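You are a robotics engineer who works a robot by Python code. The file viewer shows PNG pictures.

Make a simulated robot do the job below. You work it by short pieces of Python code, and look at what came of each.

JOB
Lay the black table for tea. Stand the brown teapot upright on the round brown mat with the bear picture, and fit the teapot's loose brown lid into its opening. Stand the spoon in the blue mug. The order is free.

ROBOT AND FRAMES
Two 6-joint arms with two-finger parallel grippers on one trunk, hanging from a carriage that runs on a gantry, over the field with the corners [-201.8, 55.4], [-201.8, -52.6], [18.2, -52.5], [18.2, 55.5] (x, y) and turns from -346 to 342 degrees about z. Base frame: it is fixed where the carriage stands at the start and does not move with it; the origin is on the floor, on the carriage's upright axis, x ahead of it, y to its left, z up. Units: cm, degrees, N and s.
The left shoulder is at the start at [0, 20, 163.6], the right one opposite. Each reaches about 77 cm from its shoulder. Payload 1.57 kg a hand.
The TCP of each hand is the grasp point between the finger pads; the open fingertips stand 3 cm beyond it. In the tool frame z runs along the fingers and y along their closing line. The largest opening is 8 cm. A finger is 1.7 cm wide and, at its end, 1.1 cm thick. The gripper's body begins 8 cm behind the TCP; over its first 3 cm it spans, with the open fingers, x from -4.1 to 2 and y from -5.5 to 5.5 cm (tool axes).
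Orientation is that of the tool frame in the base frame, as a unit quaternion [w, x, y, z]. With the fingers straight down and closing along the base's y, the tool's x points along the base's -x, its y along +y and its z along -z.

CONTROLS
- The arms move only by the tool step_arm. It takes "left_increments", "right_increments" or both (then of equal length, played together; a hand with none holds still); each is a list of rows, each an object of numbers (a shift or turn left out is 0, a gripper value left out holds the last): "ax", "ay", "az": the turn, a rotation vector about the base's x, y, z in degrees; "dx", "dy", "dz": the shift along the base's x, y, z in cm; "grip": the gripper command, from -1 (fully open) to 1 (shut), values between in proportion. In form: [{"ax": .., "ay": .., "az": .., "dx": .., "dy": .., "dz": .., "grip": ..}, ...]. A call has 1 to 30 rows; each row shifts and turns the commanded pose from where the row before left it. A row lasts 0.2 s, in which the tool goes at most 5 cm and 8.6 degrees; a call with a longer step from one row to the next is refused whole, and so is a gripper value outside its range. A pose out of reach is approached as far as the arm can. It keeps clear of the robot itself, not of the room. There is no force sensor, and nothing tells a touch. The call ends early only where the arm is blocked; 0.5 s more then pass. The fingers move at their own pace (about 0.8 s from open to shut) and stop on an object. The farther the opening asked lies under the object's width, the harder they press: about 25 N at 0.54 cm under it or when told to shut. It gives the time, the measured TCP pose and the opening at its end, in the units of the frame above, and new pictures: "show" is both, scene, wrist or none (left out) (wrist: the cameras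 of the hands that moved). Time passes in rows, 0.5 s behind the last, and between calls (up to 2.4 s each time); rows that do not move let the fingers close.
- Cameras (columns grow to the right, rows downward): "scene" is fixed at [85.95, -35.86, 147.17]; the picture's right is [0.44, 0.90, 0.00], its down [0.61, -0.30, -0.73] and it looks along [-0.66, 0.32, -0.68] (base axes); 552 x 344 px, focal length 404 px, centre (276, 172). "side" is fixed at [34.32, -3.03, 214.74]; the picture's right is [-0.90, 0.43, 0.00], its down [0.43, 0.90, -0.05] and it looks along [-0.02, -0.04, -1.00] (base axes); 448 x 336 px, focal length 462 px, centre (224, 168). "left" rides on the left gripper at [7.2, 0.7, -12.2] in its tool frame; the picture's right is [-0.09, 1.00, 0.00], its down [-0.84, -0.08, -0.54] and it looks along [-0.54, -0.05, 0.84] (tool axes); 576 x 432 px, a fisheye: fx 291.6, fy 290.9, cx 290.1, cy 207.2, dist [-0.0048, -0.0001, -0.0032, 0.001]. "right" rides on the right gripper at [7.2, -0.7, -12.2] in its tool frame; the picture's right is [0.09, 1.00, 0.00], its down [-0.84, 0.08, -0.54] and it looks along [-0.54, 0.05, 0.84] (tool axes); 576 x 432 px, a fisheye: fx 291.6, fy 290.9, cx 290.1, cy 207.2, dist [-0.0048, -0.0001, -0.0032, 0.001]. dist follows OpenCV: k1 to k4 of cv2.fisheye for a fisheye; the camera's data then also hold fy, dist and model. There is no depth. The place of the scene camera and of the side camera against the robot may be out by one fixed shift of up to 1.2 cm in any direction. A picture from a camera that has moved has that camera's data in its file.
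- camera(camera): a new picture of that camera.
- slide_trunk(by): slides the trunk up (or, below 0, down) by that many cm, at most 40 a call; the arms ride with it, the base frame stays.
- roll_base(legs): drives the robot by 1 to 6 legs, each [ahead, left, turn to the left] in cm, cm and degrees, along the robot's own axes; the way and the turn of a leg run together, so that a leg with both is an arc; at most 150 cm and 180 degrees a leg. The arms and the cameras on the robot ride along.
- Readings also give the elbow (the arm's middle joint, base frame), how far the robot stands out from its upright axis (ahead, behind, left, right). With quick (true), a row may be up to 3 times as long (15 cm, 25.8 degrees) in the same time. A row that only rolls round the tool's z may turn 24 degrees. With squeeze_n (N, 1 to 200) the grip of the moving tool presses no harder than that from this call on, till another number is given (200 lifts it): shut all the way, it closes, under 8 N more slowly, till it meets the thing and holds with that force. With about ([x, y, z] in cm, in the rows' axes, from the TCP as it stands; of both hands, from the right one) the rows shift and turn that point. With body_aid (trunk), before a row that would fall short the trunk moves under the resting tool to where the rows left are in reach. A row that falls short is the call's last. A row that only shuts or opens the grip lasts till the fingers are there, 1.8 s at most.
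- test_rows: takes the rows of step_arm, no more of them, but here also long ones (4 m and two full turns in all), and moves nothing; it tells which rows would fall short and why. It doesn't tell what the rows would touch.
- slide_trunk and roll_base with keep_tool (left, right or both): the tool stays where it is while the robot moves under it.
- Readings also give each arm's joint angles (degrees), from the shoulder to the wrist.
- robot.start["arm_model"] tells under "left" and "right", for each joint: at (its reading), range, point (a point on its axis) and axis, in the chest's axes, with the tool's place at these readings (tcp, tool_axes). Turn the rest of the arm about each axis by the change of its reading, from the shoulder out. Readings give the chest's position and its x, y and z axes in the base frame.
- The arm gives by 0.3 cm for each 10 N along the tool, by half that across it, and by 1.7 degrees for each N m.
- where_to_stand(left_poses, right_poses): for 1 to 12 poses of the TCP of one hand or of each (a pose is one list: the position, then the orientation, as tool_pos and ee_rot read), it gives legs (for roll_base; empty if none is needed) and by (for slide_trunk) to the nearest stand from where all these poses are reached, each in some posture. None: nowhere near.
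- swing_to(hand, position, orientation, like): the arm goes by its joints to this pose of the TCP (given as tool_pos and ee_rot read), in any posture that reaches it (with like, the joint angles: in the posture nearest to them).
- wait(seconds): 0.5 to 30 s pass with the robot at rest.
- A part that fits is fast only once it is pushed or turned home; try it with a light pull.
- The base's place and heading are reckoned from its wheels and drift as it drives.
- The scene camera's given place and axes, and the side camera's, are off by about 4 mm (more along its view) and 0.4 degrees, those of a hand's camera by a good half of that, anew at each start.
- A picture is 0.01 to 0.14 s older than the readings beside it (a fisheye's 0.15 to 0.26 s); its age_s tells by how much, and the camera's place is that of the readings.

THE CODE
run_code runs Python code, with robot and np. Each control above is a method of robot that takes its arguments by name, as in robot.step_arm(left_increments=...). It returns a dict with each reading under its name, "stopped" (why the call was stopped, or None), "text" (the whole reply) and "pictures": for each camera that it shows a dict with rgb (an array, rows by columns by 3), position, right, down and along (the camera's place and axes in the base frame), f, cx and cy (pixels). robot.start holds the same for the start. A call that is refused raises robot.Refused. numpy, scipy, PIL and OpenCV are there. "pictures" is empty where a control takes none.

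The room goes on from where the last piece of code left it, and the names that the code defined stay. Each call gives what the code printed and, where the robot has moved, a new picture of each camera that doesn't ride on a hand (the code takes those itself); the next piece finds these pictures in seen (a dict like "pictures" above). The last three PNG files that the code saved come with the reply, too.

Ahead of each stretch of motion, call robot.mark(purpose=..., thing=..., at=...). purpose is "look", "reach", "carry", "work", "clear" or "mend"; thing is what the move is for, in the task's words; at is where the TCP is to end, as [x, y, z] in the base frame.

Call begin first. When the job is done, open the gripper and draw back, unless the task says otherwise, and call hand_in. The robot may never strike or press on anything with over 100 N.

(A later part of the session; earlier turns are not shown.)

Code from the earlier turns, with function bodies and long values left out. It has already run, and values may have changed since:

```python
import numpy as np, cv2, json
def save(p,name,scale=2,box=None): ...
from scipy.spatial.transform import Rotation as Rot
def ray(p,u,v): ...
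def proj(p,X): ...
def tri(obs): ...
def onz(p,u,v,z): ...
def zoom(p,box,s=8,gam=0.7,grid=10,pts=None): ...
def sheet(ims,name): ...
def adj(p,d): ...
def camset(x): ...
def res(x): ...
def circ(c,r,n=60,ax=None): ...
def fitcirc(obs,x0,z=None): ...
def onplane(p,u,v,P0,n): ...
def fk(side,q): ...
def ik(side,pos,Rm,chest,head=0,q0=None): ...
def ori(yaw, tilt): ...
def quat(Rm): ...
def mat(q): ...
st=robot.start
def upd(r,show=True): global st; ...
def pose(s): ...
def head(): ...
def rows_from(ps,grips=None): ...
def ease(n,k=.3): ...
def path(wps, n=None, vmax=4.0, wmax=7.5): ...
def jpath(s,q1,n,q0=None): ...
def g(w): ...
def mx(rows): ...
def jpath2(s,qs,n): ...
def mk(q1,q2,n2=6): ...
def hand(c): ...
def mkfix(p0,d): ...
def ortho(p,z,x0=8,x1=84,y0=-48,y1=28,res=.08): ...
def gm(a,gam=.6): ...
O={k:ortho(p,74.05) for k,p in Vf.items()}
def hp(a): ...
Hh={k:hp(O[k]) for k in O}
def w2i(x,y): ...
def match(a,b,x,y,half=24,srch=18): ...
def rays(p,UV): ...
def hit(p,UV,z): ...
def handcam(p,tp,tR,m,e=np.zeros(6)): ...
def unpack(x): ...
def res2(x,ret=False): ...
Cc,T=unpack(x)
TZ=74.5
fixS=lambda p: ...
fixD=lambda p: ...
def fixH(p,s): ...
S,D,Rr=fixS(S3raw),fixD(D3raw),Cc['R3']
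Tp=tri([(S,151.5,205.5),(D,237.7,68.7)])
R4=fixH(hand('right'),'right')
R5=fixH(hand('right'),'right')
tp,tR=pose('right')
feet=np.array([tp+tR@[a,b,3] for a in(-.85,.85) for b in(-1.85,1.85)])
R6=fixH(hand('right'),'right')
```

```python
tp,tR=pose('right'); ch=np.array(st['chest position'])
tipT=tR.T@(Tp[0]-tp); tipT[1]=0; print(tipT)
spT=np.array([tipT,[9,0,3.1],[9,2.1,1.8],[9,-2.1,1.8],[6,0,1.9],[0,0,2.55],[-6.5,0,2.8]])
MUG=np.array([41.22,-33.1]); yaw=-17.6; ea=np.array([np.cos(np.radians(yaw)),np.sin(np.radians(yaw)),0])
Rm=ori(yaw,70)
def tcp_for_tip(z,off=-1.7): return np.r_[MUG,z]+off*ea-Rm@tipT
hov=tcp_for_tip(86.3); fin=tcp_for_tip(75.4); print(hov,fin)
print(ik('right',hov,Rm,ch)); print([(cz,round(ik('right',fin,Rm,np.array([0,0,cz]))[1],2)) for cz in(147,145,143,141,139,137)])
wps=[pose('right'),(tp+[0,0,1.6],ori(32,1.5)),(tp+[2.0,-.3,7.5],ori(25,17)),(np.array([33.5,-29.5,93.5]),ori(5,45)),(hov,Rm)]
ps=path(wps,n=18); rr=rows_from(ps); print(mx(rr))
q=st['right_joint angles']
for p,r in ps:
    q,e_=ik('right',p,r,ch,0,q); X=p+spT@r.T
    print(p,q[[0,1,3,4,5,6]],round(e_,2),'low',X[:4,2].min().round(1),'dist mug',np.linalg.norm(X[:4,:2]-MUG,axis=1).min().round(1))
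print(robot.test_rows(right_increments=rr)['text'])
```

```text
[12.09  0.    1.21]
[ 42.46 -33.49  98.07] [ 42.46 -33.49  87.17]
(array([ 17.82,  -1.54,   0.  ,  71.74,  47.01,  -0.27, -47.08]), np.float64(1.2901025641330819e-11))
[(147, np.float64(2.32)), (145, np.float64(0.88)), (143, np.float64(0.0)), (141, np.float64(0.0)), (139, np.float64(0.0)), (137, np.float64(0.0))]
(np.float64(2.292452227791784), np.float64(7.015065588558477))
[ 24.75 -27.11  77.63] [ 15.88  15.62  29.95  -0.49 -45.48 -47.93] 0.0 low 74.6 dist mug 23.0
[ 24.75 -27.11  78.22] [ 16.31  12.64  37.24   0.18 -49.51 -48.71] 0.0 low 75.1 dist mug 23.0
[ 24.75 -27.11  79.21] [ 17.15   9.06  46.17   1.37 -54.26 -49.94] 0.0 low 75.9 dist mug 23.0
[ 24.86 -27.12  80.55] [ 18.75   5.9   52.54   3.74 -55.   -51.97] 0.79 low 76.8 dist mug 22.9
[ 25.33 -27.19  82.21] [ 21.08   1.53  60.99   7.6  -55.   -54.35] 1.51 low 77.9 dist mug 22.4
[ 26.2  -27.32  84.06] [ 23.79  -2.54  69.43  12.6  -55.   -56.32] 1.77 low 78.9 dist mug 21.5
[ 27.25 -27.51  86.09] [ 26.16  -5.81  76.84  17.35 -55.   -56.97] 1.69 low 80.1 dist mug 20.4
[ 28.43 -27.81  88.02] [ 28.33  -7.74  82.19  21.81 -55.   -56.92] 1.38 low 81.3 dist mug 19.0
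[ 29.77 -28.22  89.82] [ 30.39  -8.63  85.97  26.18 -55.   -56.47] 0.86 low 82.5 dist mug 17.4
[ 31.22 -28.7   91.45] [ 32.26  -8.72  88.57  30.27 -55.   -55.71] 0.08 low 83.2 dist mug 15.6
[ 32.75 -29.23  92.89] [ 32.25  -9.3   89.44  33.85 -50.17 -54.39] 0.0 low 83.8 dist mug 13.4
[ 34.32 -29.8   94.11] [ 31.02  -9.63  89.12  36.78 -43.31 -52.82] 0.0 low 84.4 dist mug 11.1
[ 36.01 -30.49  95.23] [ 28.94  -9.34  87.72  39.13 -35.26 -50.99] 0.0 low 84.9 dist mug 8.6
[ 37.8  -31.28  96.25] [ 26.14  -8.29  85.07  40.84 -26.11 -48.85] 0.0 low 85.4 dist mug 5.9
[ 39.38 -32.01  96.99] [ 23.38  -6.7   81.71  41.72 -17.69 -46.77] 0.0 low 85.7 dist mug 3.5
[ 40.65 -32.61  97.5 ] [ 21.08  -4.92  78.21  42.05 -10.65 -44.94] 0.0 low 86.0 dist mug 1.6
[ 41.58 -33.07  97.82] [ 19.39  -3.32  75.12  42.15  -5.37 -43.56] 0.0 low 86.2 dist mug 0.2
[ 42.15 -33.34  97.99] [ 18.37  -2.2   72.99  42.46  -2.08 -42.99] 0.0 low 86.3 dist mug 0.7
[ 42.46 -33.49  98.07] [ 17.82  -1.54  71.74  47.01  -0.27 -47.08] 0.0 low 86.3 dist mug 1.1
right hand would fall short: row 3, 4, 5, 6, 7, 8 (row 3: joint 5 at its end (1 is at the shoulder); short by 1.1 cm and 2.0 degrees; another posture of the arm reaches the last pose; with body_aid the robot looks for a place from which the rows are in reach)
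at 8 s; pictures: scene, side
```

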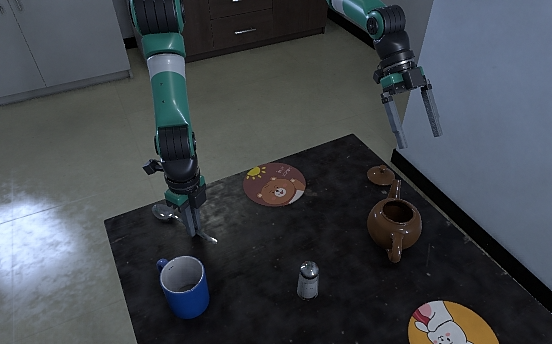

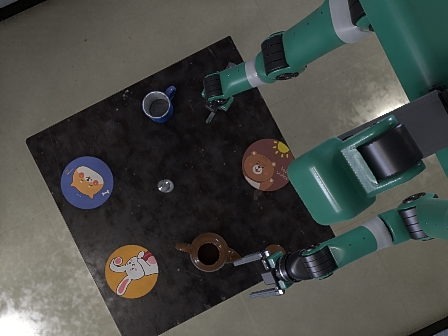

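```python
yaw=np.degrees(np.arctan2(MUG[1]+19.96-ch[1],MUG[0]-ch[0])); ea=np.array([np.cos(np.radians(yaw)),np.sin(np.radians(yaw)),0]); Rm=ori(yaw,70)
hov=tcp_for_tip(86.5); print(yaw,hov)
def planar(s,p,tilt,roll,ch,hd=0,q0=None):
    sh=ch+Rot.from_euler('z',hd,degrees=True).apply([0,19.96 if s=='left' else -19.96,0])
    a=np.degrees(np.arctan2(p[1]-sh[1],p[0]-sh[0])); return ori(a,tilt)@Rot.from_euler('z',-roll,degrees=True).as_matrix()
wps=[pose('right')]+[(np.array(p),planar('right',p,t,r,ch)) for p,t,r in [(tp+[0,0,1.4],1.5,47.5),([26.6,-27.8,83.5],18,42),([30.5,-29.2,89.5],36,27),([36,-31.2,95],55,9),(hov,70,0)]]
ps=path(wps,n=18); rr=rows_from(ps); print(mx(rr))
q=st['right_joint angles']
for p,r in ps:
    q,e_=ik('right',p,r,ch,0,q); X=p+spT@r.T
    print(p,q[[0,1,3,4,5,6]],round(e_,2),'low',X[:,2].min().round(1),'dist mug',np.linalg.norm(X[:4,:2]-MUG,axis=1).min().round(1),'handle',np.linalg.norm(X[:4]-[35.3,-35.9,82.5],axis=1).min().round(1))
print(robot.test_rows(right_increments=rr)['text'])
```

```text
-17.711946143401406 [ 42.46 -33.5   98.27]
(np.float64(2.315592485135503), np.float64(7.055076268017607))
[ 24.75 -27.11  77.63] [ 15.88  15.62  29.95  -0.49 -45.48 -47.93] 0.0 low 74.6 dist mug 23.0 handle 18.4
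[ 24.75 -27.11  78.23] [ 16.    12.28  37.88  -0.28 -49.55 -47.78] 0.0 low 75.1 dist mug 23.0 handle 18.2
[ 24.75 -27.11  79.15] [ 16.23   8.46  46.83   0.06 -53.57 -47.46] 0.0 low 75.9 dist mug 23.0 handle 18.1
[ 24.87 -27.16  80.21] [ 16.44   4.49  55.     0.33 -55.   -46.73] 0.18 low 76.6 dist mug 22.9 handle 17.8
[ 25.3  -27.32  81.36] [ 16.37   0.2   63.5    0.12 -55.   -45.19] 0.07 low 77.3 dist mug 22.5 handle 17.1
[ 26.09 -27.61  82.62] [ 16.2   -3.71  70.32  -0.33 -52.06 -43.  ] 0.0 low 78.0 dist mug 21.6 handle 16.1
[ 27.02 -27.95  84.31] [ 16.93  -7.16  76.57   0.63 -48.86 -41.25] 0.0 low 79.0 dist mug 20.6 handle 15.0
[ 28.09 -28.34  86.11] [ 17.44  -9.57  81.5    1.4  -46.04 -37.92] 0.0 low 80.1 dist mug 19.5 handle 13.8
[ 29.28 -28.76  87.88] [ 17.37 -11.2   85.13   1.16 -42.89 -32.83] 0.0 low 81.2 dist mug 18.1 handle 12.6
[ 30.53 -29.21  89.54] [ 16.9  -12.24  87.49  -0.02 -39.1  -26.86] 0.0 low 82.2 dist mug 16.4 handle 11.2
[ 31.79 -29.67  91.07] [ 16.7  -12.8   88.8   -0.87 -34.92 -21.26] 0.0 low 82.8 dist mug 14.6 handle 9.6
[ 33.12 -30.15  92.52] [ 16.93 -12.84  89.23  -0.7  -30.52 -16.44] 0.0 low 83.4 dist mug 12.6 handle 8.0
[ 34.61 -30.7   93.91] [ 17.25 -12.26  88.6   -0.13 -25.54 -12.23] 0.0 low 84.0 dist mug 10.3 handle 6.6
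[ 36.37 -31.33  95.26] [ 17.41 -10.86  86.57   0.   -19.65  -8.27] 0.0 low 84.7 dist mug 7.6 handle 5.7
[ 38.24 -32.    96.35] [ 17.52  -8.63  83.28  -0.05 -13.89  -5.16] 0.0 low 85.3 dist mug 4.9 handle 5.5
[ 39.92 -32.6   97.18] [17.61 -6.16 79.53 -0.01 -8.81 -2.92] 0.0 low 85.8 dist mug 2.5 handle 5.1
[ 41.22 -33.06  97.75] [17.67 -4.01 76.18  0.08 -4.8  -1.45] 0.0 low 86.1 dist mug 0.6 handle 5.7
[ 42.02 -33.34  98.09] [17.71 -2.58 73.87  0.29 -2.22 -0.76] 0.0 low 86.4 dist mug 0.5 handle 6.3
[ 42.46 -33.5   98.27] [17.73 -1.75 72.53  1.01 -0.77 -1.01] 0.0 low 86.5 dist mug 1.1 handle 6.7
every row is in reach
at 8 s; pictures: scene, side
```

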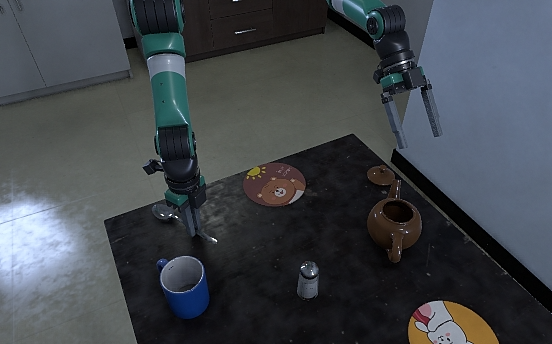

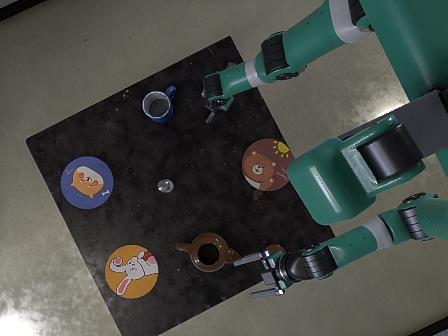

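```python
hov=tcp_for_tip(87.3)
wps=[pose('right')]+[(np.array(p),planar('right',p,t,r,ch)) for p,t,r in [(tp+[0,0,1.2],2,47.5),([26.6,-27.8,83.2],19,42),([30.5,-29.2,90.3],38,27),([36,-31.2,96.8],57,9),(hov,70,0)]]
rr=rows_from(path(wps,n=18)); print(mx(rr))
t=robot.test_rows(right_increments=rr)['text'];print(t)
if t.startswith('every'):
    robot.mark(purpose='carry',thing='spoon',at=[float(v) for v in tcp_for_tip(75.4)])
    upd(robot.step_arm(right_increments=rr))
```

```text
(np.float64(2.3883262033372437), np.float64(6.971036806781702))
every row is in reach
t 12.2 stopped None
left [37.21, 19.95, 96.57] [0.366, 0.0, 0.931, 0.001] w 7.98 [-0.2, -9.0, 0.0, 97.8, -0.2, -45.7, 0.2]
right [42.32, -33.53, 99.13] [0.566, 0.124, 0.81, -0.089] w 0.9 [17.8, -2.8, 0.0, 75.9, 2.6, -3.2, -2.9]
chest [-0.08, 0.05, 147.25] base [0.3, -0.08, 0.1]
at 12 s; pictures: scene, side
```

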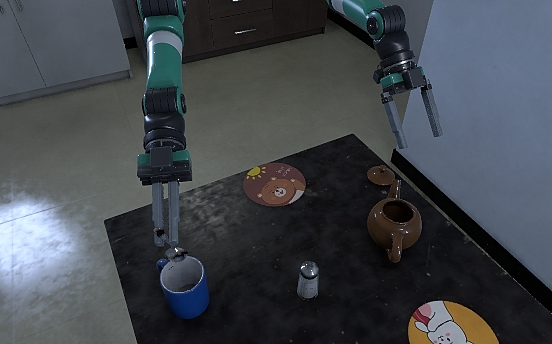

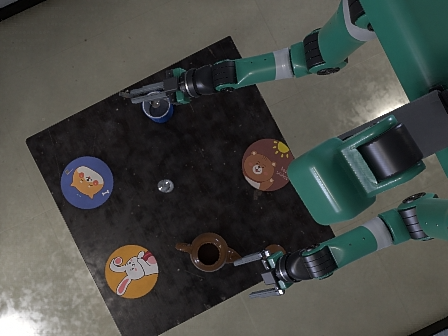

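```python
R7=fixH(hand('right'),'right'); tp,tR=pose('right')
S=fixS(robot.camera(camera='scene')['pictures']['scene']);D=fixD(robot.camera(camera='side')['pictures']['side'])
X=tp+spT@tR.T; rim=circ([*MUG,84.04],3.74)
sheet([zoom(R7,(170,0,410,280),3,grid=20,pts=[X,rim]),zoom(S,(130,170,230,325),6,pts=[X,rim]),zoom(D,(120,70,200,135),6,pts=[X,rim])],'a.png')
```

```text
at 12 s; pictures: a.png
```

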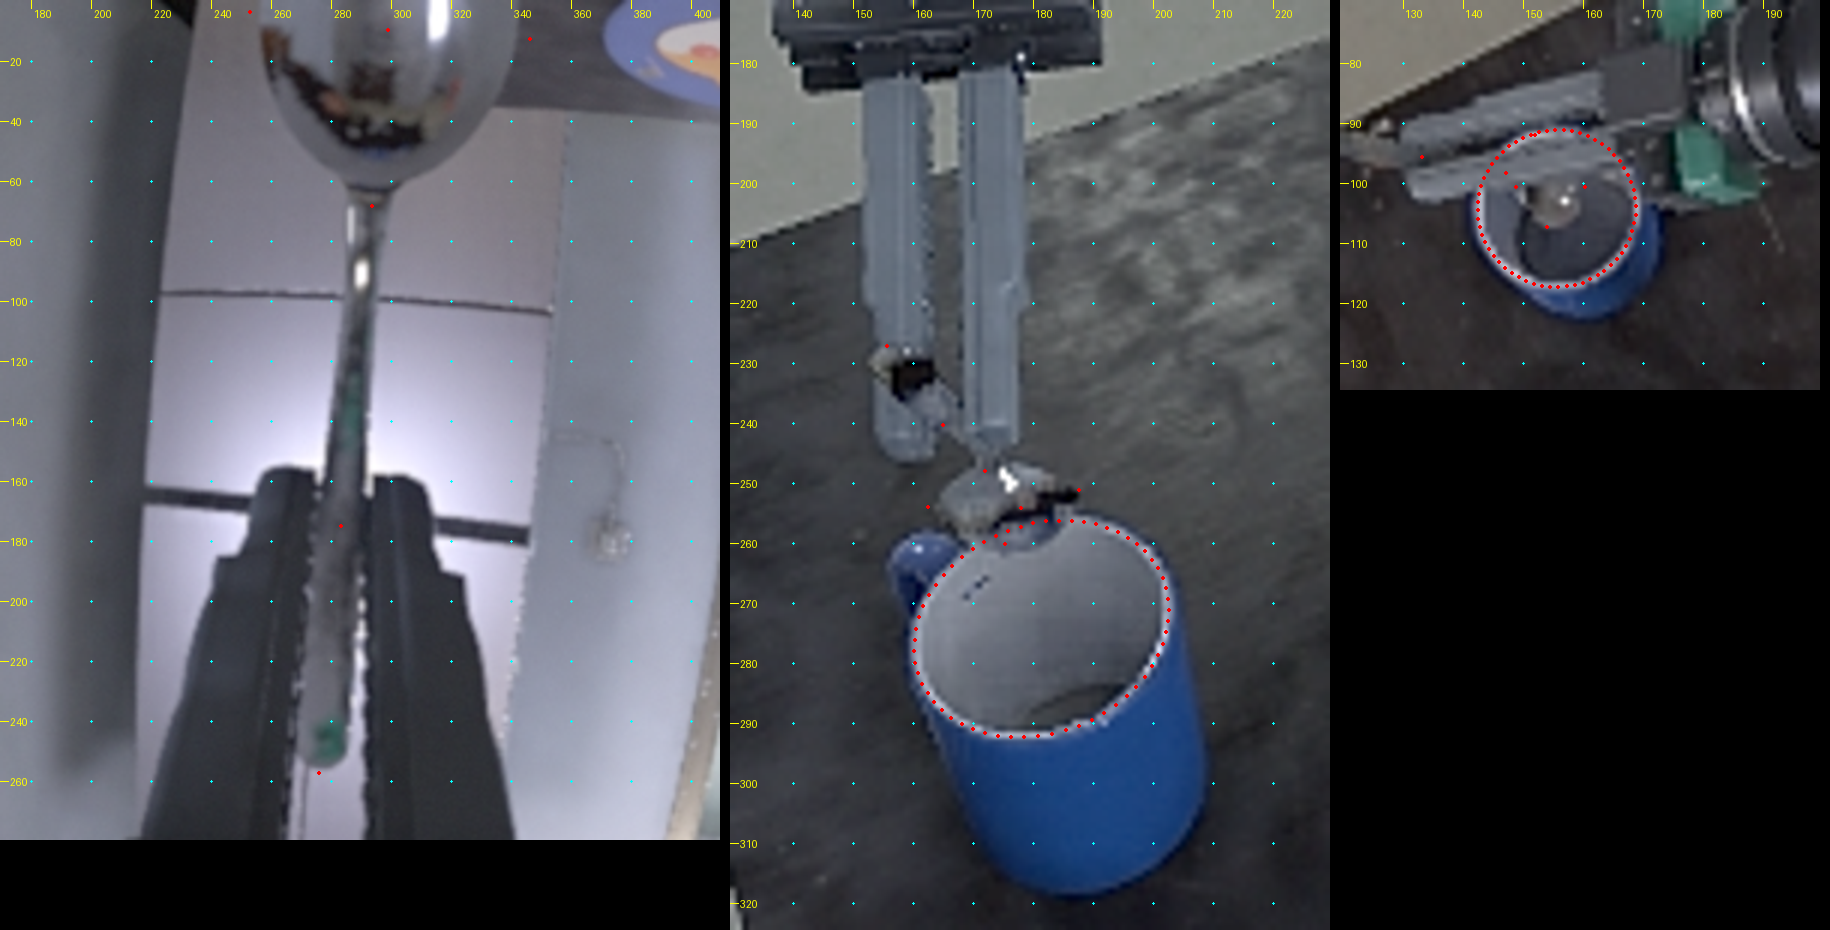

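```python
upd(robot.slide_trunk(by=-5.5),False)
ch=np.array(st['chest position']); fin=tcp_for_tip(75.45)
p0,r0=pose('right')
rr=rows_from(path([(p0,r0),(np.r_[fin[:2],fin[2]],Rm)],n=5)); print(p0,fin,mx(rr),ik('right',fin,Rm,ch))
t=robot.test_rows(right_increments=rr)['text'];print(t)
if t.startswith('every') and st['stopped'] is None: upd(robot.step_arm(right_increments=rr))
```

```text
[ 42.43 -33.51  93.39] [ 42.46 -33.5   87.22] (np.float64(1.6817811485774237), np.float64(0.07377010503027134)) (array([17.59,  7.01,  0.  , 44.71,  0.36, 18.29, -0.29]), np.float64(4.41564493788207e-14))
every row is in reach
t 15.2 stopped None
left [37.22, 19.94, 90.96] [0.367, 0.001, 0.93, 0.001] w 7.98 [-0.1, -9.0, 0.0, 97.6, -0.2, -45.5, 0.2]
right [42.49, -33.67, 87.62] [0.566, 0.125, 0.81, -0.09] w 0.9 [17.6, 6.7, 0.0, 45.9, 0.7, 17.4, -0.8]
chest [0.04, -0.05, 141.77] base [0.3, -0.08, 0.1]
at 15 s; pictures: scene, side
```

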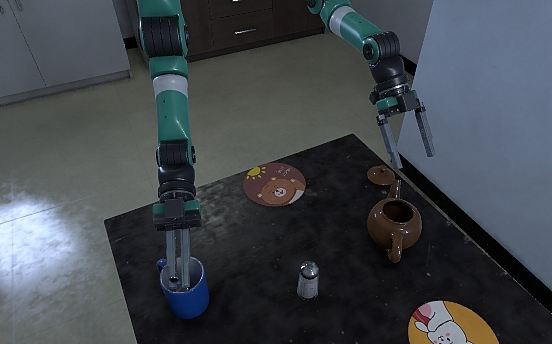

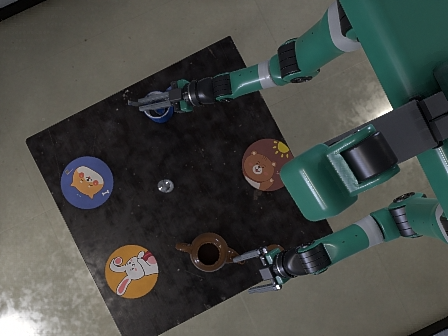

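```python
R8=fixH(hand('right'),'right'); tp,tR=pose('right')
S=fixS(robot.camera(camera='scene')['pictures']['scene']);D=fixD(robot.camera(camera='side')['pictures']['side'])
X=tp+spT@tR.T; print(X[0])
sheet([zoom(R8,(170,0,410,280),3,grid=20,pts=[X,rim]),zoom(S,(130,190,230,325),6,pts=[X,rim]),zoom(D,(120,70,200,135),6,pts=[X,rim])],'a.png')
```

```text
[ 39.6  -32.8   75.85]
at 15 s; pictures: a.png
```

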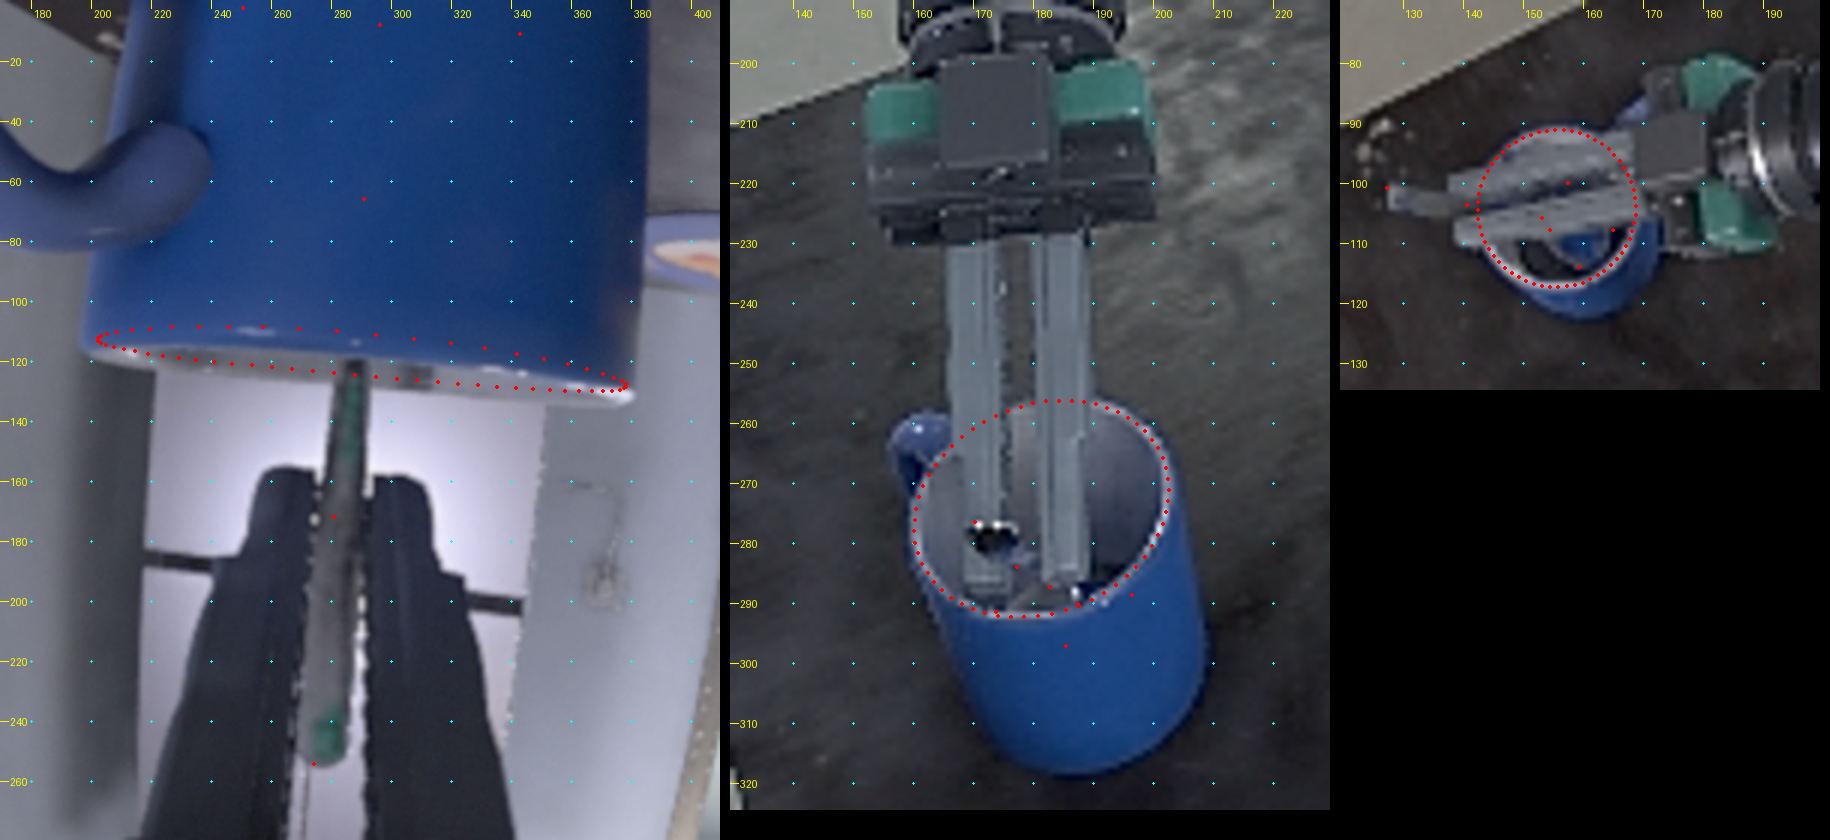

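```python
p0,r0=pose('right'); ch=np.array(st['chest position'])
p1=p0+[0,0,-.35]
back=path([(p1,r0),(p1-4.5*r0[:,2]+[0,0,.8],r0),(np.array([33,-30.5,95]),ori(yaw,56))],n=7)
rb=rows_from(back); t=robot.test_rows(right_increments=[{'dz':-.35}]+rb)['text'];print(t,mx(rb))
if t.startswith('every'):
    robot.mark(purpose='clear',thing='spoon',at=[33,-30.5,95])
    upd(robot.step_arm(right_increments=[{'dz':-.35},{'grip':g(1.8)},{'grip':g(4)},{}]+rb))
```

```text
every row is in reach (np.float64(2.6067278795380235), np.float64(5.130892424467739))
t 18.7 stopped None
left [37.19, 19.96, 90.96] [0.367, 0.0, 0.93, 0.001] w 7.98 [-0.1, -9.0, 0.0, 97.6, -0.2, -45.5, 0.2]
right [32.89, -30.31, 94.77] [0.464, 0.136, 0.872, -0.072] w 3.98 [17.2, -20.4, 0.0, 106.4, -1.0, -30.1, 1.2]
chest [0.02, -0.04, 141.76] base [0.3, -0.08, 0.1]
at 19 s; pictures: scene, side
```

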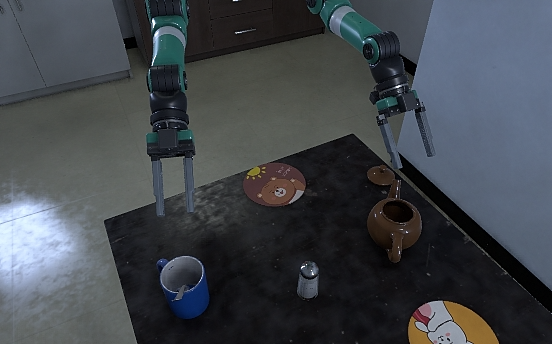

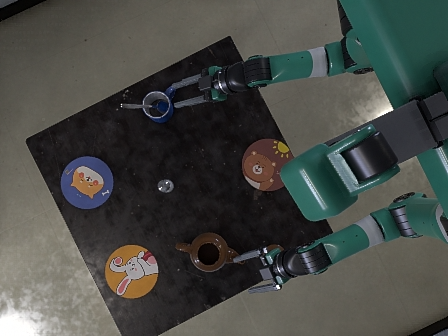

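```python
S0,D0,L0,R0=Cc['scene'],Cc['side'],Cc['L0'],Cc['R0']
o_=fitcirc([(L0,[(203.3,123),(250,126),(224,108.3),(228,139.5)]),(R0,[(517,174.7),(504,207),(497.3,197),(524.5,185)]),(S0,[(382.3,209),(412.7,213),(394,200),(400,222)]),(D0,[(197.3,253.5),(218.7,253.5),(208,242.5),(208,264.7)])],[46,11,83,3]);print('opening',o_)
l_=fitcirc([(R0,[(547,76.3),(545,114),(534.5,96),(537,85),(537,108),(555,83)]),(S0,[(366.3,174),(394.7,177),(383,184.7),(371,181),(372,166.5)]),(D0,[(274,243.7),(274,268),(265,248),(265,264)])],[29,22,75,3.5]);print('lid',l_)
m_=fitcirc([(S0,[(242.3,184),(305.6,183),(274,162),(274,206)]),(D0,[(241.5,164),(294,164),(267.5,138),(267.5,191)]),(R0,[(452,40),(410,20),(486,10)])],[20,-4,74,8]);print('mat',m_)
POT=o_[0][:2].copy();LID=l_[0][:2].copy();MAT=m_[0][:2].copy()
for uv in [(175.3,246),(180,246.2),(186,247),(242,260.5)]:
    X=onz(D0,*uv,81.3 if uv[0]<200 else 83.4); v=X[:2]-POT; print('handle',X,np.hypot(*v),np.degrees(np.arctan2(v[1],v[0])))
def dirv(a): return np.array([np.cos(np.radians(a)),np.sin(np.radians(a)),0])
def rng(p,Rm,b,h):
    ok=[cz for cz in np.arange(134,160,1.) if ik('left',p,Rm,np.array([*b,cz]),h,[0,10,0,60,0,-45,0])[1]<.05]
    return ((min(ok),max(ok)) if ok else None), ik('left',p,Rm,np.array([*b,np.mean(ok) if ok else 145]),h,[0,10,0,60,0,-45,0])[0].round(0)
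for b,h in [((5,9),-35),((3,11),-40)]:
    print(b,h, 'shoulder',np.array(b)+20*dirv(h+90)[:2])
    for nm,p,Rm in [('pot',np.r_[POT,79.2]+7.7*dirv(-37.3),ori(-37.3,15)),('potup',np.r_[POT,82.2]+7.7*dirv(-37.3),ori(-37.3,15)),('mat',np.r_[MAT,79.4]+7.7*dirv(-75),ori(-75,15)),('matup',np.r_[MAT,82.2]+7.7*dirv(-75),ori(-75,15)),
        ('lid',np.r_[LID,80.3],ori(-20,10)),('lidon',np.r_[MAT,88.8],ori(-85,10)),('lidhov',np.r_[MAT,91.8],ori(-85,10))]:
        print('  ',nm,*rng(p,Rm,b,h))
sheet([zoom(Cc['R3'],(515,265,575,325),12),zoom(S0,(360,158,402,192),16)],'a.png')
```

```text
opening (array([45.84, 11.45, 83.5 ,  3.02]), np.float64(0.12189736970628795))
lid (array([29.1 , 21.31, 75.44,  3.58]), np.float64(0.18477046531928565))
mat (array([18.91, -4.09, 74.66,  7.99]), np.float64(0.12121626473165925))
handle [53.6   5.68 81.3 ] 9.67142454515989 -36.67041368576353
handle [52.41  6.31 81.3 ] 8.344002682264824 -38.08752122712877
handle [50.96  7.25 81.3 ] 6.62072975792201 -39.42433312570903
handle [38.08 17.25 83.4 ] 9.692607691299054 143.23888870857664
(5, 9) -35 shoulder [16.47 25.38]
   pot (np.float64(140.0), np.float64(142.0)) [  9.  23.   0.  41.   4. -49. -14.]
   potup (np.float64(143.0), np.float64(145.0)) [  9.  23.   0.  41.   4. -49. -14.]
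   mat (np.float64(141.0), np.float64(145.0)) [-50.  17.   0.  45.  -3. -47.  12.]
   matup (np.float64(144.0), np.float64(148.0)) [-50.  18.   0.  44.  -3. -47.  12.]
   lid (np.float64(144.0), np.float64(155.0)) [ 18. -19.   0.  70.   1. -41.  -4.]
   lidon (np.float64(154.0), np.float64(158.0)) [-50.   8.   0.  49.  -0. -47.   0.]
   lidhov (np.float64(157.0), np.float64(159.0)) [-50.   6.   0.  55.  -0. -51.   0.]
(3, 11) -40 shoulder [15.86 26.32]
   pot (np.float64(140.0), np.float64(142.0)) [ 13.  26.   0.  34.   4. -46. -13.]
   potup (np.float64(143.0), np.float64(145.0)) [ 13.  26.   0.  34.   4. -46. -13.]
   mat (np.float64(141.0), np.float64(144.0)) [-44.  19.   0.  43.  -3. -48.  10.]
   matup (np.float64(144.0), np.float64(147.0)) [-44.  20.   0.  42.  -3. -47.  10.]
   lid (np.float64(145.0), np.float64(155.0)) [ 19. -17.   0.  67.  -0. -40.   1.]
   lidon (np.float64(154.0), np.float64(158.0)) [-44.  11.   0.  45.   0. -46.  -1.]
   lidhov (np.float64(157.0), np.float64(159.0)) [-44.   9.   0.  51.   0. -50.  -1.]
at 19 s; pictures: a.png
```

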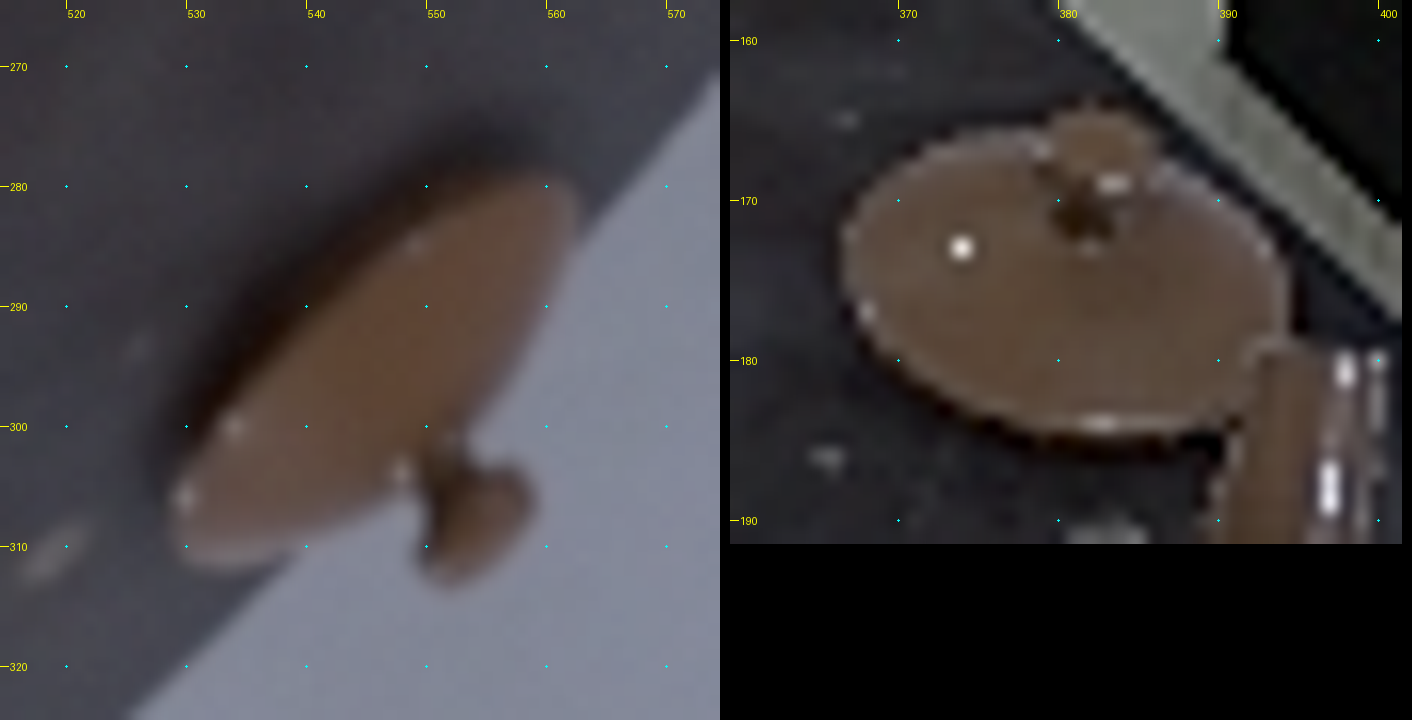

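```python
b=np.array([5.5,8.7]);h=-35;Hm=Rot.from_euler('z',h,degrees=True).as_matrix(); ch=np.array(st['chest position'])
def rel(p,Rm,cz): return Hm.T@(np.array(p)-[*b,cz])+ch,Hm.T@Rm
seq=[pose('left'),rel(np.r_[POT,85]+7.7*dirv(-37.3),ori(-37.3,28),141.8),rel(np.r_[POT,79.2]+7.7*dirv(-37.3),ori(-37.3,15),141.8)]
sh=b+20*dirv(h+90)[:2]
for a in np.linspace(-30,-84,5): seq.append(rel(np.r_[sh,81.2]+np.interp(a,[-84,-30],[37,40])*dirv(a),ori(a+5,15),144))
seq+=[rel(np.r_[MAT,79.4]+7.7*dirv(-75),ori(-75,15),144),rel(np.r_[MAT,88.8],ori(-85,10),156),rel(np.r_[LID,84],ori(-20,10),156)]
print(robot.test_rows(left_increments=rows_from(seq))['text'])
```

```text
every row is in reach
at 19 s; pictures: scene, side
```

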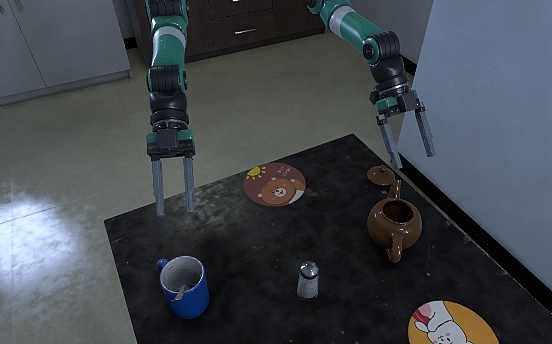

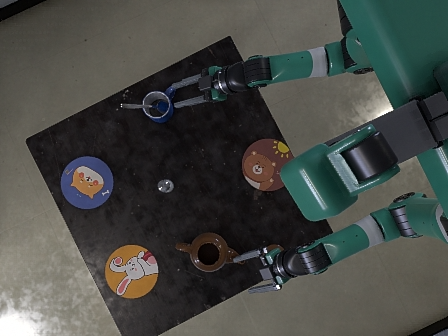

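```python
robot.mark(purpose='reach',thing='brown teapot',at=[float(v) for v in np.r_[POT,79.2]+7.7*dirv(-37.3)])
upd(robot.roll_base(legs=[[2.6,10.1,-35]])); print(st['chest axes'])
```

```text
t 20.9 stopped None
left [47.56, 3.48, 90.98] [0.349, 0.282, 0.887, -0.11] w 7.98 [-0.1, -9.0, 0.0, 97.5, -0.2, -45.5, 0.1]
right [15.0, -35.01, 94.83] [0.42, 0.393, 0.791, -0.21] w 3.98 [17.0, -20.3, 0.0, 106.4, -1.4, -30.0, 1.6]
chest [5.43, 8.65, 141.8] base [5.61, 8.93, -35.2]
[[0.8173, -0.5762, -0.0001], [0.5762, 0.8173, -0.0001], [0.0001, 0.0001, 1.0]]
at 21 s; pictures: scene, side
```

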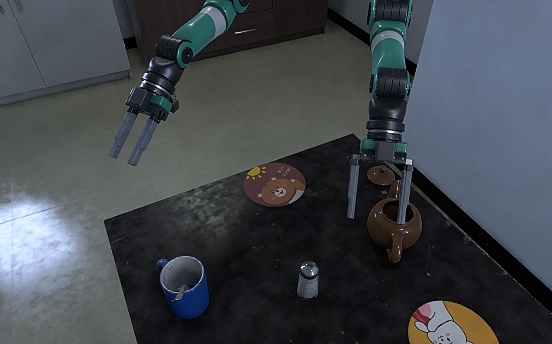

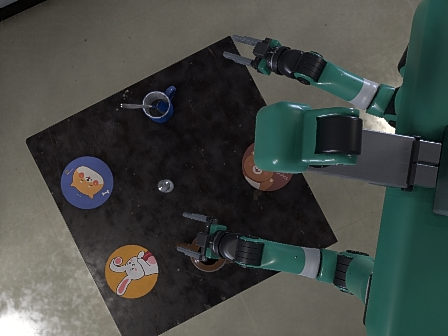

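```python
L4=fixH(hand('left'),'left'); R9=fixH(hand('right'),'right'); tp,tR=pose('left')
S=fixS(robot.camera(camera='scene')['pictures']['scene']);D=fixD(robot.camera(camera='side')['pictures']['side'])
HC=np.array([(4.9,7.7),(6,7.6),(7.4,7.6),(8.7,7.2),(9.4,5.9),(9,4.2),(7.9,3),(6.6,2.1),(5.2,1.7)])
def hpts(c,a,z0=TZ): return np.array([np.r_[c,z0+hh]+r*dirv(a) for r,hh in HC])
feet=np.array([tp+tR@[a,b_,3] for a in(-.85,.85) for b_ in(-4.04,4.04)])
op=circ([*POT,83.5],3.02)
zoom(L4,(0,0,576,432),2,grid=50,pts=[op,hpts(POT,-37.3),feet]).save('a.png')
sheet([zoom(S,(300,130,460,280),5,pts=[op,feet]),zoom(D,(140,180,280,290),6,pts=[op,feet])],'b.png')
zoom(R9,(0,0,576,432),2,grid=50,pts=[rim,circ([*MAT,74.68],8)]).save('c.png')
```

```text
at 21 s; pictures: a.png, b.png, c.png
```

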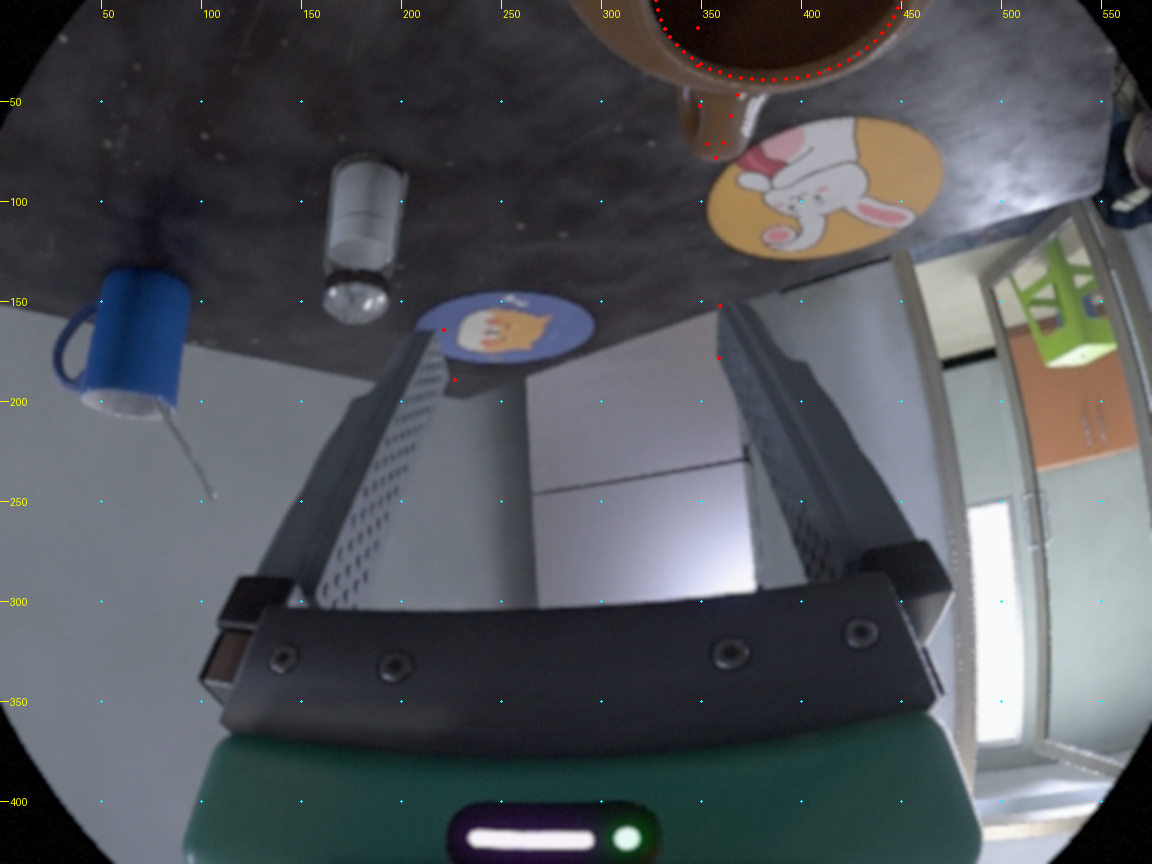

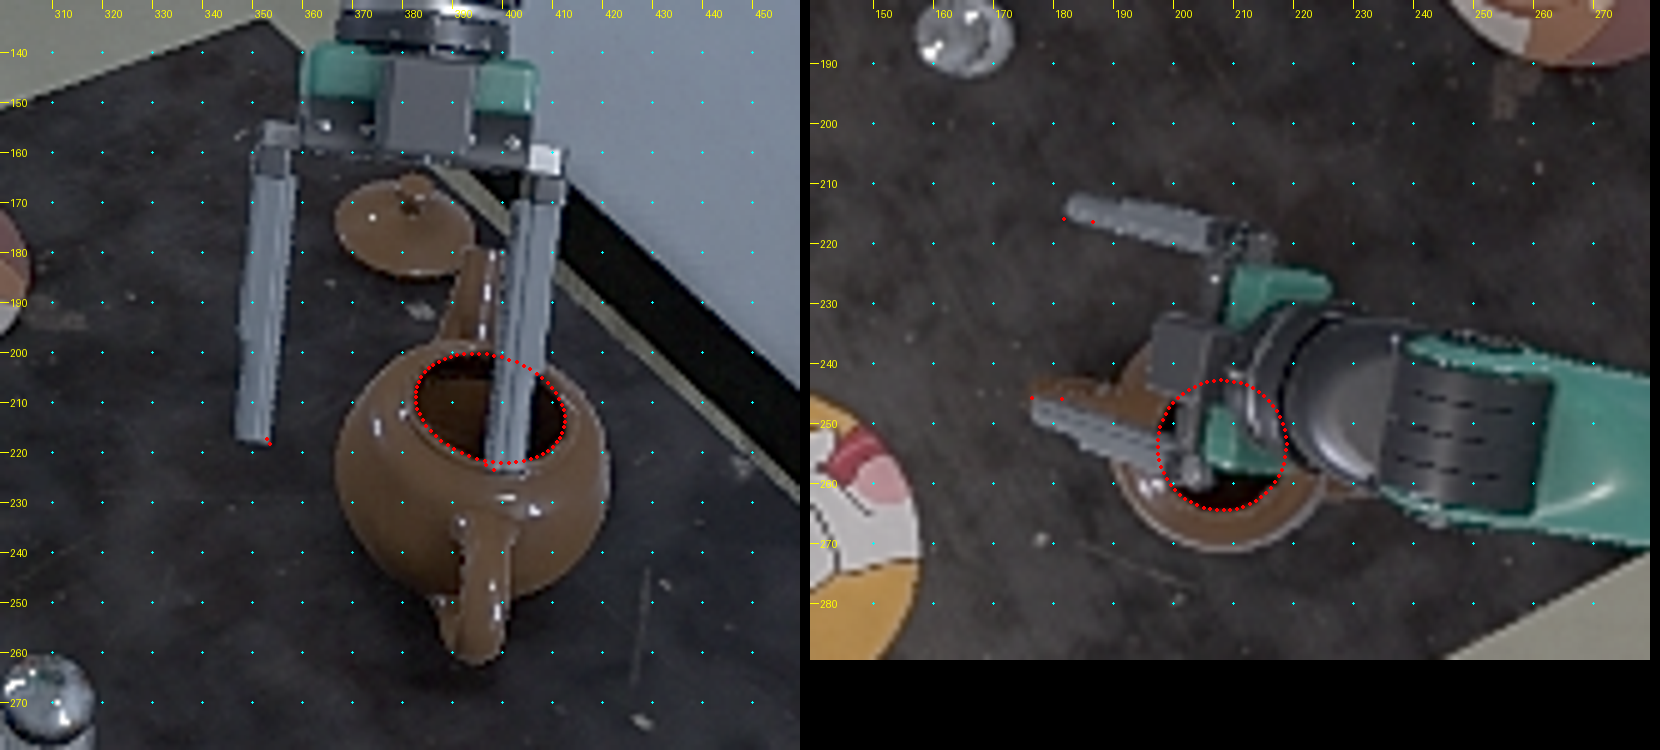

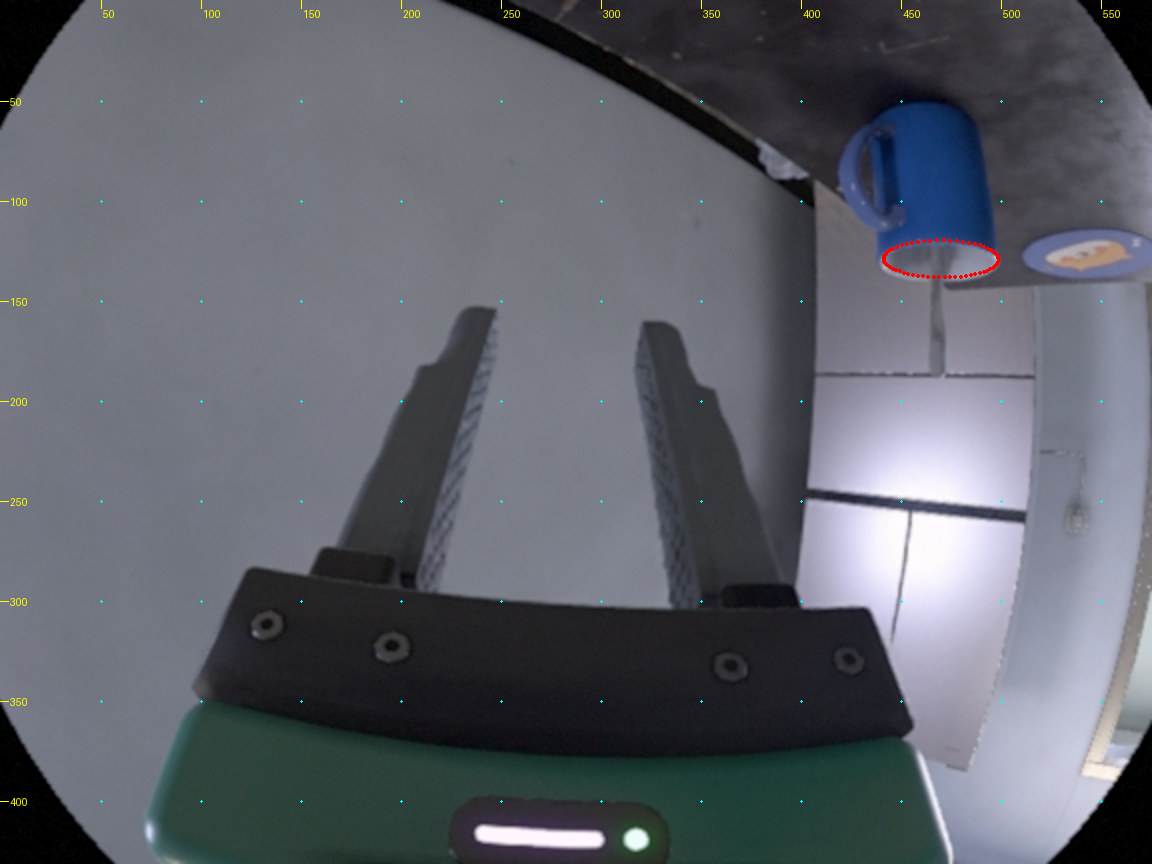

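```python
HA=-37.5; e=dirv(HA); n=dirv(HA+90); P0=np.r_[POT,TZ]
for uv in [(468,189),(463.5,195),(460.5,202),(458.7,210),(461,217),(468,218.5),(475,215),(481,210),(486,206)]:
    X=onplane(R0,*uv,P0,n)-P0; print(uv,round(X@e,2),round(X[2],2))
print('tip in L4',[(onz(L4,u,v,z)-P0)@np.array([e,n]).T for u,v,z in[(357,79,81),(339,62,81.3),(374,62,81.3)]])
print('opening in L4',fitcirc([(L4,[(326,0),(340,25),(360,36.5),(385,40),(420,31),(448,3)])],[46,11,83,3],z=83.5))
ch=np.array(st['chest position']);hd=head()
TILT=14
gp=np.r_[POT,79.0]+7.6*e
for hh in(1.6,2.8,5,7.2,9): print(hh,'finger r',round(7.6-(hh-4.5)*np.tan(np.radians(TILT)),2))
wps=[pose('left'),(np.r_[POT,88.3]+7.0*e,ori(HA,36)),(np.r_[POT,84.0]+7.5*e,ori(HA,24.5))]
ps=path(wps,n=6); ps2=path([wps[-1],(gp,ori(HA,TILT))],n=5)
q=st['left_joint angles']
for p,r in ps+ps2:
    q,e_=ik('left',p,r,ch,hd,q); t_=p+3*r[:,2]-P0; c_=p+r@[7.2,.7,-12.2]-P0
    print(p,q[[0,1,3,4,5,6]],round(e_,2),'tip',round(t_@e,1),round(t_@n,1),t_[2].round(1),'cam',round(c_@e,1),c_[2].round(1))
print(robot.test_rows(left_increments=rows_from(ps)+rows_from(ps2))['text'])
```

```text
(468, 189) 5.19 1.83
(463.5, 195) 6.55 2.25
(460.5, 202) 7.8 3.12
(458.7, 210) 8.95 4.35
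(461, 217) 9.38 6.0
(468, 218.5) 8.59 7.29
(475, 215) 7.29 7.69
(481, 210) 5.97 7.7
(486, 206) 4.88 7.74
tip in L4 [array([9.63, 0.28]), array([ 7.33, -1.42]), array([7.3 , 1.07])]
opening in L4 (array([45.81, 11.4 , 83.  ,  3.03]), np.float64(0.021414153600915586))
1.6 finger r 8.32
2.8 finger r 8.02
5 finger r 7.48
7.2 finger r 6.93
9 finger r 6.48
[47.56  3.48 90.98] [  0.21  -8.82  97.46   0.15 -45.72  -0.36] 0.0 tip 8.3 -5.2 14.3 cam -7.4 20.5
[48.29  4.23 90.71] [  3.15  -8.05  96.51   3.31 -46.32  -5.05] 0.0 tip 8.4 -4.2 14.0 cam -7.2 20.4
[50.22  6.18 89.71] [ 10.17  -5.02  92.66   9.97 -48.99 -15.79] 0.0 tip 8.6 -1.5 12.9 cam -6.7 20.0
[51.4   7.19 88.26] [ 13.11  -1.25  87.29  11.46 -51.71 -19.76] 0.0 tip 8.8 0.0 11.3 cam -6.0 19.4
[51.68  7.16 86.45] [ 12.41   2.58  80.95   9.4  -53.65 -18.28] 0.0 tip 8.8 0.1 9.4 cam -5.2 18.7
[51.78  6.99 84.65] [ 11.36   6.72  73.52   7.36 -54.86 -16.56] 0.0 tip 8.8 0.1 7.5 cam -4.4 17.9
[51.79  6.89 84.  ] [ 10.9    8.34  70.43   6.65 -55.   -15.88] 0.02 tip 8.7 -0.0 6.8 cam -4.1 17.6
[51.79  6.89 84.  ] [ 10.9    8.34  70.43   6.65 -55.   -15.88] 0.02 tip 8.7 0.0 6.8 cam -4.1 17.6
[51.8   6.88 83.55] [ 10.75   9.33  68.36   6.34 -54.86 -15.67] 0.0 tip 8.7 0.0 6.3 cam -4.0 17.4
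[51.82  6.87 82.18] [ 10.31  12.55  61.37   5.49 -53.82 -15.08] 0.0 tip 8.6 0.0 4.9 cam -3.5 16.6
[51.84  6.85 80.82] [  9.89  16.42  52.86   4.72 -51.92 -14.55] 0.0 tip 8.5 0.0 3.5 cam -3.0 15.7
[51.86  6.83 79.45] [  9.49  21.53  41.46   4.05 -48.41 -14.11] 0.0 tip 8.4 -0.0 2.1 cam -2.5 14.9
[51.87  6.83 79.  ] [  9.36  23.83  36.29   3.88 -46.47 -14.01] 0.0 tip 8.3 0.0 1.6 cam -2.3 14.6
every row is in reach
at 21 s; pictures: scene, side
```

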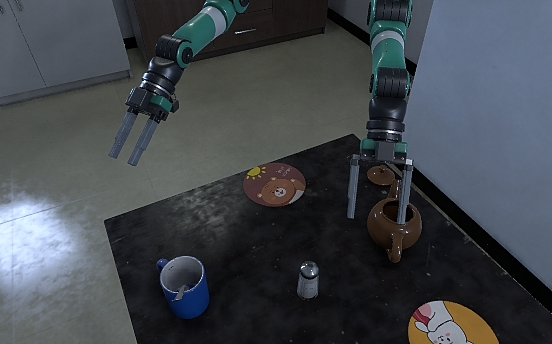

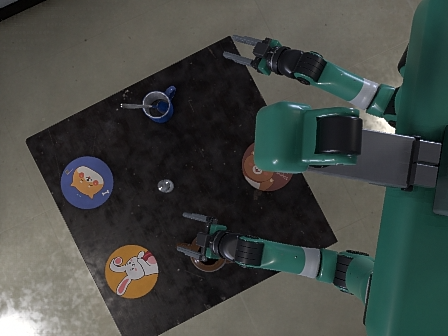

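```python
wps=[pose('left'),(np.r_[POT,88.3]+7.0*e,ori(HA,36.5)),(np.r_[POT,84.0]+7.5*e,ori(HA,26)),(gp,ori(HA,TILT))]
ps=path(wps,n=10); rl=rows_from(ps,np.r_[np.linspace(-1,g(5),6)[1:],[g(5)]*5]); print(mx(rl))
t=robot.test_rows(left_increments=rl)['text'];print(t)
if t.startswith('every'): upd(robot.step_arm(left_increments=rl))
```

```text
(np.float64(2.3676917969290034), np.float64(5.137768195808394))
every row is in reach
t 23.3 stopped None
left [51.82, 6.76, 79.12] [0.117, 0.318, 0.94, -0.039] w 4.94 [9.1, 23.1, 0.0, 37.7, 3.7, -46.9, -13.6]
right [15.02, -35.0, 94.83] [0.42, 0.393, 0.791, -0.209] w 3.98 [16.9, -20.3, 0.0, 106.4, -1.4, -30.0, 1.6]
chest [5.45, 8.66, 141.8] base [5.62, 8.93, -35.2]
at 23 s; pictures: scene, side
```

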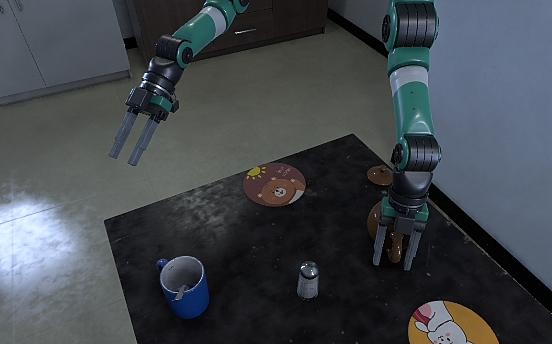

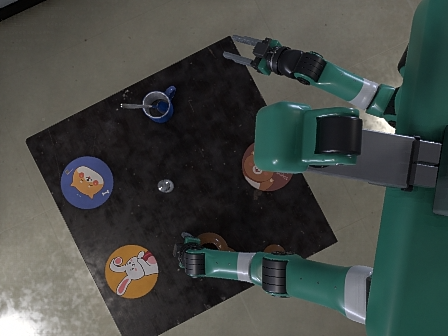

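```python
L5=fixH(hand('left'),'left'); tp,tR=pose('left')
S=fixS(robot.camera(camera='scene')['pictures']['scene'])
mid=np.array([tp+tR@[0,0,z] for z in(-3,-2,-1,0,1,2,3)])
sheet([zoom(L5,(100,0,480,330),3,grid=20,pts=[op,mid]),zoom(S,(350,170,440,290),7,pts=[op,mid])],'a.png')
```

```text
at 23 s; pictures: a.png
```

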